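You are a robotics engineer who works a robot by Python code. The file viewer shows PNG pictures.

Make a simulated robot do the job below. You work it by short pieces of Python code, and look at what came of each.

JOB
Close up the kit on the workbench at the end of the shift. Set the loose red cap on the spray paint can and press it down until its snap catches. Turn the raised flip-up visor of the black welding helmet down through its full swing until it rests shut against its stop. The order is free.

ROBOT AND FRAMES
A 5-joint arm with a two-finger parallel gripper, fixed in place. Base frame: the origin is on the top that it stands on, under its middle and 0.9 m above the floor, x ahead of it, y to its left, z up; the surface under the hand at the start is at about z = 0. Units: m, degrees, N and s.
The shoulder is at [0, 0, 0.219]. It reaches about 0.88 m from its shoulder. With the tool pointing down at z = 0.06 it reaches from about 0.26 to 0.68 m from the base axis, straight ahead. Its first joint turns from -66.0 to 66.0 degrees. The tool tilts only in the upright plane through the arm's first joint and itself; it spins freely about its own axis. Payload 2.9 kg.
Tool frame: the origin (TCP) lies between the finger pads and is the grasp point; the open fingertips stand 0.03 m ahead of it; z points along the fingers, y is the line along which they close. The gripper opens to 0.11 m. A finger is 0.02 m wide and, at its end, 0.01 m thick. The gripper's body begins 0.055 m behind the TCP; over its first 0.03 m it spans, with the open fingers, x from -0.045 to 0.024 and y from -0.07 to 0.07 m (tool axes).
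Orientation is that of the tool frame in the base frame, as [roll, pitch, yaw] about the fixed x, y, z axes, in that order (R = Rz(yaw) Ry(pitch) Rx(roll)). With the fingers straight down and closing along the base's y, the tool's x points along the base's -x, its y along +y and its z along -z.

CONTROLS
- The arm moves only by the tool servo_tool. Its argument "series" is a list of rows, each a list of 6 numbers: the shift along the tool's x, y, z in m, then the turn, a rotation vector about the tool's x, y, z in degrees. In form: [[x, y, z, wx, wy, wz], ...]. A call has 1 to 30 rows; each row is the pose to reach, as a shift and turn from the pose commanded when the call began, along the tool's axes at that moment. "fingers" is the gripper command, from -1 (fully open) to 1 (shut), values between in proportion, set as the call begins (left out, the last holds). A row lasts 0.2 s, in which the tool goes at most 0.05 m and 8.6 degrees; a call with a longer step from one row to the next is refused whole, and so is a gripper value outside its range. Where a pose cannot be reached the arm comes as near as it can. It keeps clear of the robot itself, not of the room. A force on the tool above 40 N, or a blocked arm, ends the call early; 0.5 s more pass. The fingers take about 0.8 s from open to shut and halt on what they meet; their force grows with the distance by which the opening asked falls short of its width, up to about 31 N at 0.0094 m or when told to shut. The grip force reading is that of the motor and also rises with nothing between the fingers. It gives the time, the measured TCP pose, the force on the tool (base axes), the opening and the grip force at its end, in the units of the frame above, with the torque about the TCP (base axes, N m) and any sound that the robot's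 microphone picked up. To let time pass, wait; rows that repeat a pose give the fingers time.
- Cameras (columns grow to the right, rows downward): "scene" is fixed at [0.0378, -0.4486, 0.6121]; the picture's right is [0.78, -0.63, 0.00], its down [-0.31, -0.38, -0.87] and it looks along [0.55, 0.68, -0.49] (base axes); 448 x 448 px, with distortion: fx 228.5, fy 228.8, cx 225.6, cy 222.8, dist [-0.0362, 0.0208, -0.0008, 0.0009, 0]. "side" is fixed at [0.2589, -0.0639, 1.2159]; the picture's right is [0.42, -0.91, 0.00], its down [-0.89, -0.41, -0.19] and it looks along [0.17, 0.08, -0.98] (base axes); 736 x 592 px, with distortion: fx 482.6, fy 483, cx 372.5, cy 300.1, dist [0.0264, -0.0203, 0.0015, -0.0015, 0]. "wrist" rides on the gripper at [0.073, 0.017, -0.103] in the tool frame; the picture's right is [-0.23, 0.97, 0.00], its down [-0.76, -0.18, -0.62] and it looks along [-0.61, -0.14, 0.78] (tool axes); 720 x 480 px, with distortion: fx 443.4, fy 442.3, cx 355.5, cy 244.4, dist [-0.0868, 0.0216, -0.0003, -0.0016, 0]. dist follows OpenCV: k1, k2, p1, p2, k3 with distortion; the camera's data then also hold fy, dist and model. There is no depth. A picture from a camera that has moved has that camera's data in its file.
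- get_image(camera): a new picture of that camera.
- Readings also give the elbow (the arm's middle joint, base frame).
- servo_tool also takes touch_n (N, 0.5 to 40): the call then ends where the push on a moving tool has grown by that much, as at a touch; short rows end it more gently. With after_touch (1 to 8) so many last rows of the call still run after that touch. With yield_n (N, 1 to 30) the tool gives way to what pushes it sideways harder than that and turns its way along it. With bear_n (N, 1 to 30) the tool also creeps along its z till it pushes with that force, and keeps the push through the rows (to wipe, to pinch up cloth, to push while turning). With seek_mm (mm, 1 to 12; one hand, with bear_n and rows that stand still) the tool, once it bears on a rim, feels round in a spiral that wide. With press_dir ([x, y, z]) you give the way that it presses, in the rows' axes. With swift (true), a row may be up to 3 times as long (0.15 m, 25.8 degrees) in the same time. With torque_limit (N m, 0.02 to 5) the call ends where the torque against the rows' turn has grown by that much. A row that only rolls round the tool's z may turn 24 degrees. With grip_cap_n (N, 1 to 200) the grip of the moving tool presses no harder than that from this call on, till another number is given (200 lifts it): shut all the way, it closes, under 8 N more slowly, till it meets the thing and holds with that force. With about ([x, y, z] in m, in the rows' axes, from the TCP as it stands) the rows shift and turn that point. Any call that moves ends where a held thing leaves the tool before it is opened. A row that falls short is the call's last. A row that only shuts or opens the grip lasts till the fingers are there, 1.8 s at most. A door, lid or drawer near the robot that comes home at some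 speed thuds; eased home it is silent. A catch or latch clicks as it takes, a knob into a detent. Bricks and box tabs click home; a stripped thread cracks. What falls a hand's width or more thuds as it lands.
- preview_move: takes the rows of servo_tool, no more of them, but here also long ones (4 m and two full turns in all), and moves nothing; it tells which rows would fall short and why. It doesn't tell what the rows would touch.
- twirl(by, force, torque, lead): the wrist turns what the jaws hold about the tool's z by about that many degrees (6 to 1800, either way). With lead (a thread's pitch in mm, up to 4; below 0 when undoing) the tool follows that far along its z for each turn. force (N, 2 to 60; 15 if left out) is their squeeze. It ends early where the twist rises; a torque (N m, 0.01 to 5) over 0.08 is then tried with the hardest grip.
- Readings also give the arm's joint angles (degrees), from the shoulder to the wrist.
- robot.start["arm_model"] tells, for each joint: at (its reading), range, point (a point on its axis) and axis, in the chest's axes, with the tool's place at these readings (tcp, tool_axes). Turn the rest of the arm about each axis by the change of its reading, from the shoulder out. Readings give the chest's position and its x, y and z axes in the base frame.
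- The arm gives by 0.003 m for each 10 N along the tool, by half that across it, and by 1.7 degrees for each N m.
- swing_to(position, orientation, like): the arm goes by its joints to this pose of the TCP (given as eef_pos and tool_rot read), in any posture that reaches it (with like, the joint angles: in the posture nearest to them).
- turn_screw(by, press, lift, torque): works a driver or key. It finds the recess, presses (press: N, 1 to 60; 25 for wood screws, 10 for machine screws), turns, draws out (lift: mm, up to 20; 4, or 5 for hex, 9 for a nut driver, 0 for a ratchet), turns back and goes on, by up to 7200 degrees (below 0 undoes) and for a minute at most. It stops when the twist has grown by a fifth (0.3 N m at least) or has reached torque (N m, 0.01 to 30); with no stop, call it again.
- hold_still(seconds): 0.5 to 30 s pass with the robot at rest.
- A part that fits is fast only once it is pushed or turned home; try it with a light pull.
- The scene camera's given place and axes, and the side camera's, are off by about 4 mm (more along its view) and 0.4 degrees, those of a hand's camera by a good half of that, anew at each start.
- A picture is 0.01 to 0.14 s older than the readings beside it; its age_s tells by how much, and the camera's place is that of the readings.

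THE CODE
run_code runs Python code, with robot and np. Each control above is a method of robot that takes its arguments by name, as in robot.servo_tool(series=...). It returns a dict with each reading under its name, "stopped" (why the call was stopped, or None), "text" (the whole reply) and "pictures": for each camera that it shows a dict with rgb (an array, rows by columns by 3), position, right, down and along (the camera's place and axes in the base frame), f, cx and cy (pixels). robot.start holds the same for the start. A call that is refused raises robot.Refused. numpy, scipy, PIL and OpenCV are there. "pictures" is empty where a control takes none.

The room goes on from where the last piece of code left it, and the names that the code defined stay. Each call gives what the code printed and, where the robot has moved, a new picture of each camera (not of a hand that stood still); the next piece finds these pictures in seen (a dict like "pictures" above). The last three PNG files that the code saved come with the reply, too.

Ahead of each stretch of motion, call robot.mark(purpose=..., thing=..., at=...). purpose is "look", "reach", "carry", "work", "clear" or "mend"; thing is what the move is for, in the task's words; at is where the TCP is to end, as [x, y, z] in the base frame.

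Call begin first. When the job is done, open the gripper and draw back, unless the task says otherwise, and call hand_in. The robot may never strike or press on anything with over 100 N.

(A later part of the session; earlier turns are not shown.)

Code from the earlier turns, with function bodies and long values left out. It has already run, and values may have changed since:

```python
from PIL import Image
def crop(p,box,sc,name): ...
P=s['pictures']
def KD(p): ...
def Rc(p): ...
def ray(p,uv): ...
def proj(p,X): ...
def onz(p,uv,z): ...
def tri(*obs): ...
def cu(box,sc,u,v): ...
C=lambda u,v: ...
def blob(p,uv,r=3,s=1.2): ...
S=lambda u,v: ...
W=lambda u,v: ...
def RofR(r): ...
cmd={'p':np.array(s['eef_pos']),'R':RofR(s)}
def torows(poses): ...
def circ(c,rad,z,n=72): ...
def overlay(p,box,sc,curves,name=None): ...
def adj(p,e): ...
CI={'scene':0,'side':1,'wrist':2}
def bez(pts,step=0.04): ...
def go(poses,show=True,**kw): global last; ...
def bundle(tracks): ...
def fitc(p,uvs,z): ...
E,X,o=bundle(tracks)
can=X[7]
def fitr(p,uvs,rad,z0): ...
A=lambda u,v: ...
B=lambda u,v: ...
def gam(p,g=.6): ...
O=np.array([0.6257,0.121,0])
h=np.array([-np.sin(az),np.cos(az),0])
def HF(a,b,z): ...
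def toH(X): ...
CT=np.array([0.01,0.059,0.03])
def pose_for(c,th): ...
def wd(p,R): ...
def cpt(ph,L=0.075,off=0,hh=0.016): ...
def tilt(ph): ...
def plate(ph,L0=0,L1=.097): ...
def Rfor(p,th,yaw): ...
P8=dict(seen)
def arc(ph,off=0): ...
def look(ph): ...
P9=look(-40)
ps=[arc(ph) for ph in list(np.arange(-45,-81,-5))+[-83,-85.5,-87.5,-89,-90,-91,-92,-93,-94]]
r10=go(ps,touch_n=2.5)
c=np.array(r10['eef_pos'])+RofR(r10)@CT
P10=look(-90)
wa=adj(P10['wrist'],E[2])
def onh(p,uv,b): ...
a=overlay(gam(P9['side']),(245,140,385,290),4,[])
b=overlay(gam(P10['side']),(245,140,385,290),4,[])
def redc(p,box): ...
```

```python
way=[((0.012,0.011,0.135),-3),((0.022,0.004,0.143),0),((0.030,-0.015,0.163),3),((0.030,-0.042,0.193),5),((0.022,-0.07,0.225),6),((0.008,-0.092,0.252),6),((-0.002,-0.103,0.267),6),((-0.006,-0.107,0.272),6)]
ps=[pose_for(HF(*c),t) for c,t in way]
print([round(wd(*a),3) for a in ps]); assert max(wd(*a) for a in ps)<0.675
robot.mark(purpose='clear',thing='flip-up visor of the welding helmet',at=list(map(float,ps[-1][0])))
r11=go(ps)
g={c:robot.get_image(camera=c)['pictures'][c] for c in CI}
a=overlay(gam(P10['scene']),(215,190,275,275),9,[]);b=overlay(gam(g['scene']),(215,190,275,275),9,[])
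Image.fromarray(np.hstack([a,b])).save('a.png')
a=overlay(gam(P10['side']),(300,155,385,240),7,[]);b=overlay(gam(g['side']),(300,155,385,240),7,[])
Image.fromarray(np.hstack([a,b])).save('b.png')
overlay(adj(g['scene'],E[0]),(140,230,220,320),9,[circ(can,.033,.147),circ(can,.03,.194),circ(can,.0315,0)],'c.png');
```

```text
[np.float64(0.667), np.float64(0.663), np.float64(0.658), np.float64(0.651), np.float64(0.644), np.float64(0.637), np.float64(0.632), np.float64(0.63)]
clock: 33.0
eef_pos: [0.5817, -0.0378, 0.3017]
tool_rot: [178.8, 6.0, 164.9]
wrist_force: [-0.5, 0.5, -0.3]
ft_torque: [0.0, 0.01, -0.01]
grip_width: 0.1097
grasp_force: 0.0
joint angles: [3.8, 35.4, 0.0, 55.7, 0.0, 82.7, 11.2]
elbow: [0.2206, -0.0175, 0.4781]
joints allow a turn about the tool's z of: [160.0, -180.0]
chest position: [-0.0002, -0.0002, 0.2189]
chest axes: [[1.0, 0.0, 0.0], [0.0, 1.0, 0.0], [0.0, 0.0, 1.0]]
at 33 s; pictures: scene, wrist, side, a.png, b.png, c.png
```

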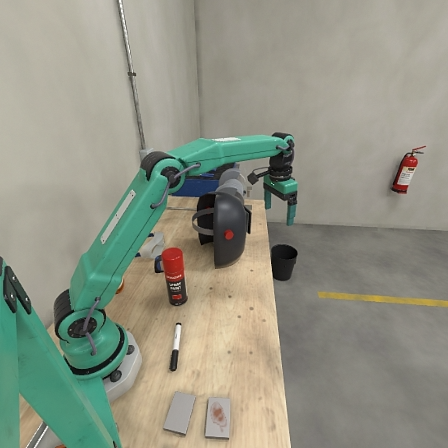

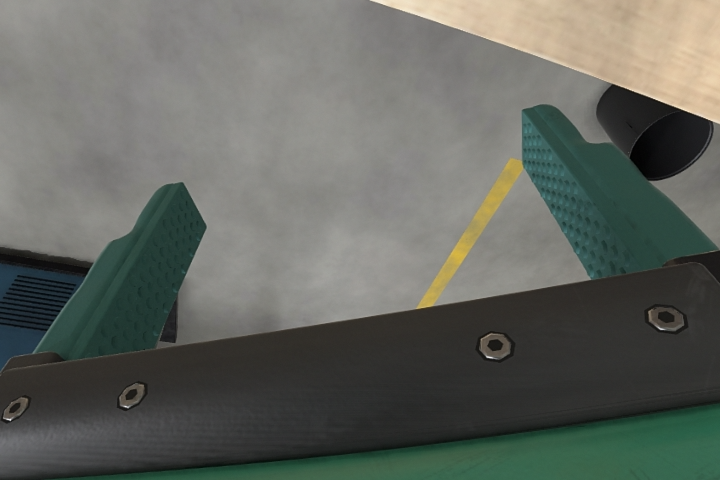

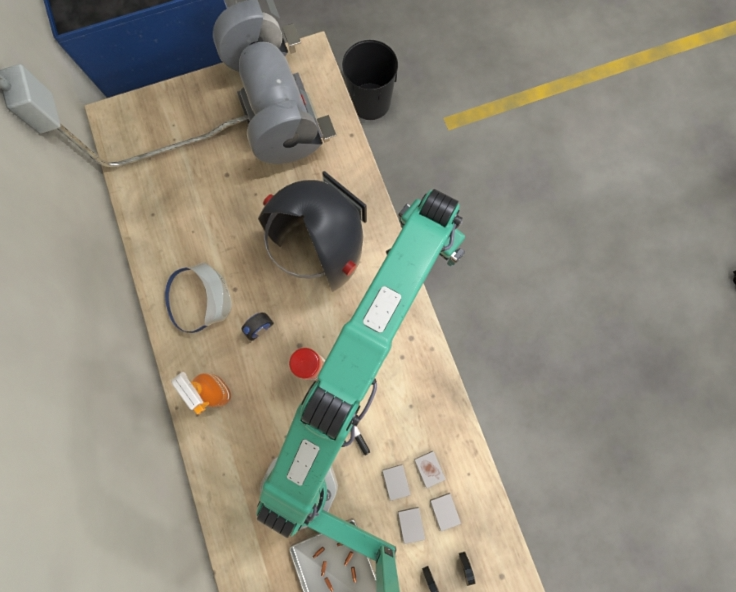

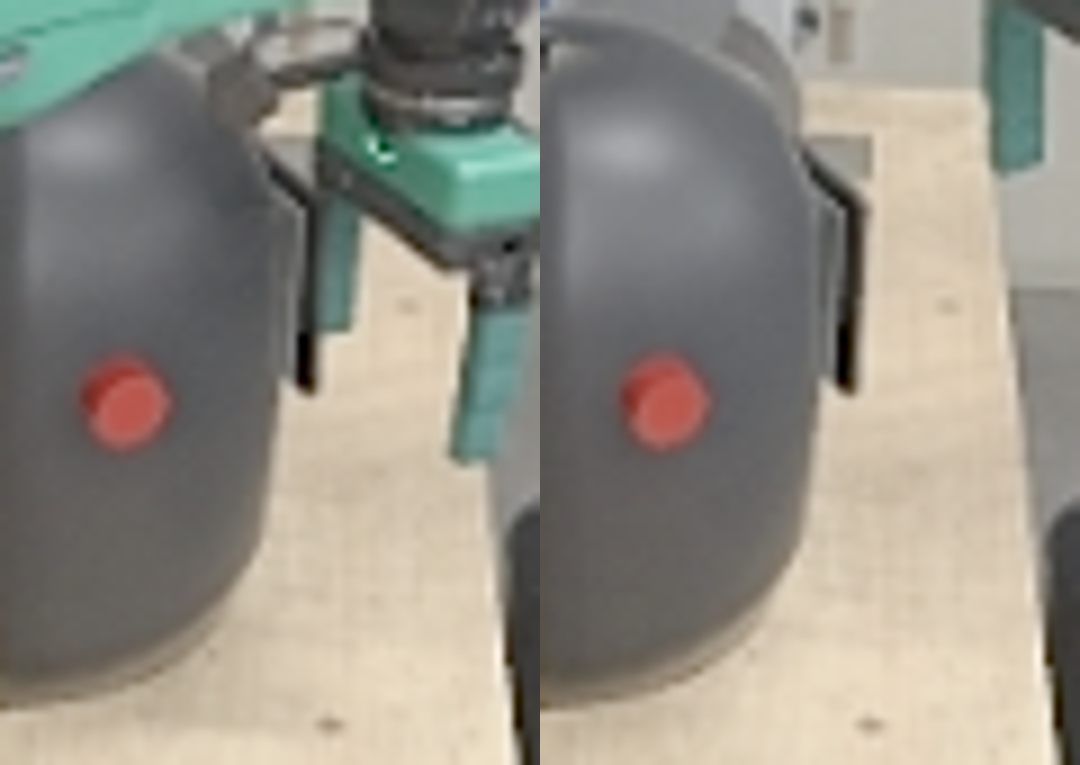

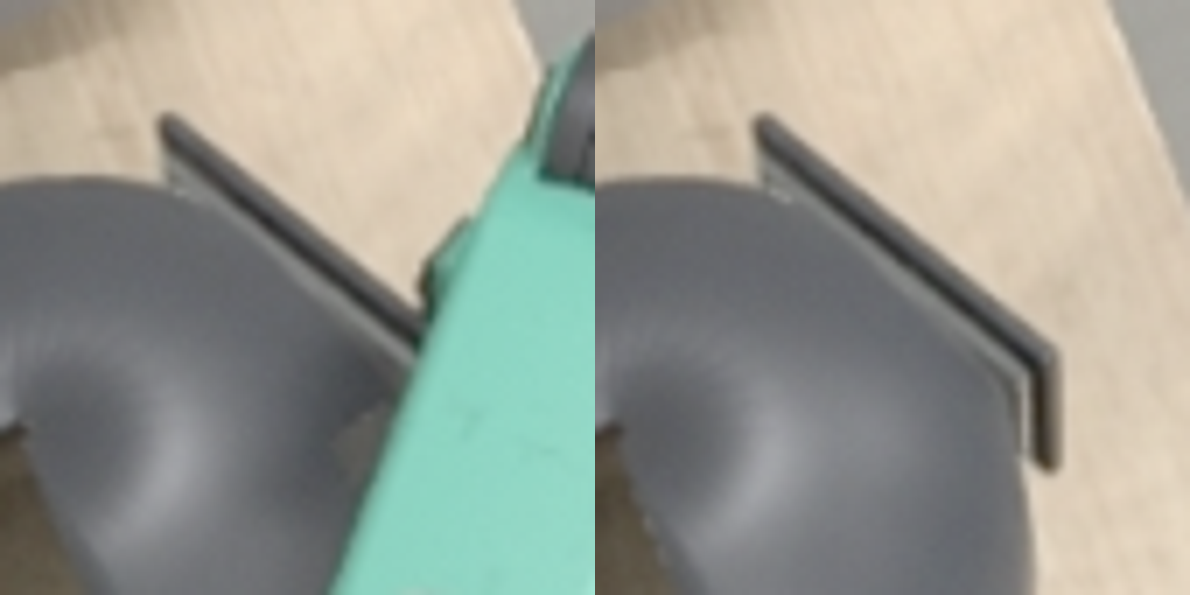

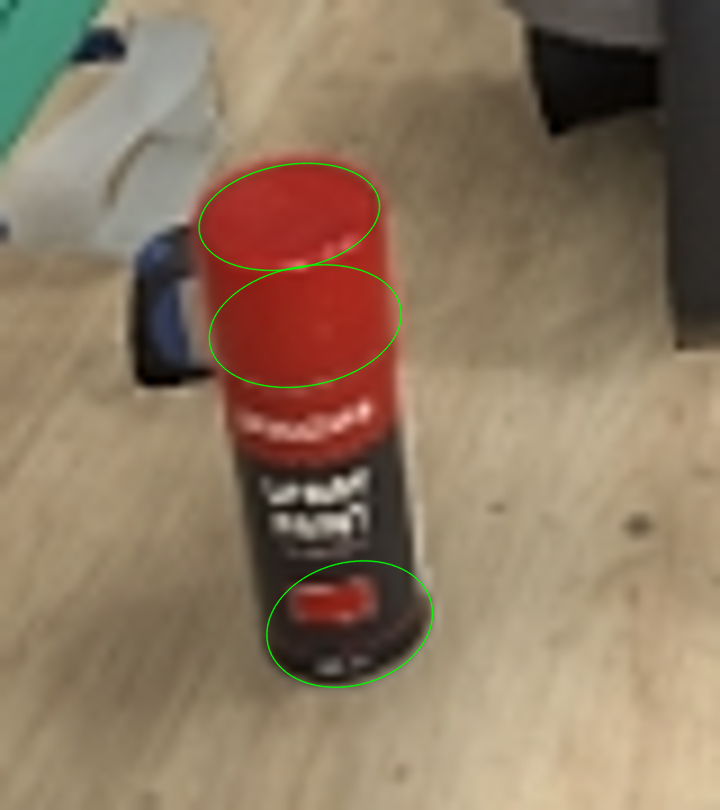

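Request:
hand_in()

```text
Handed in.
```

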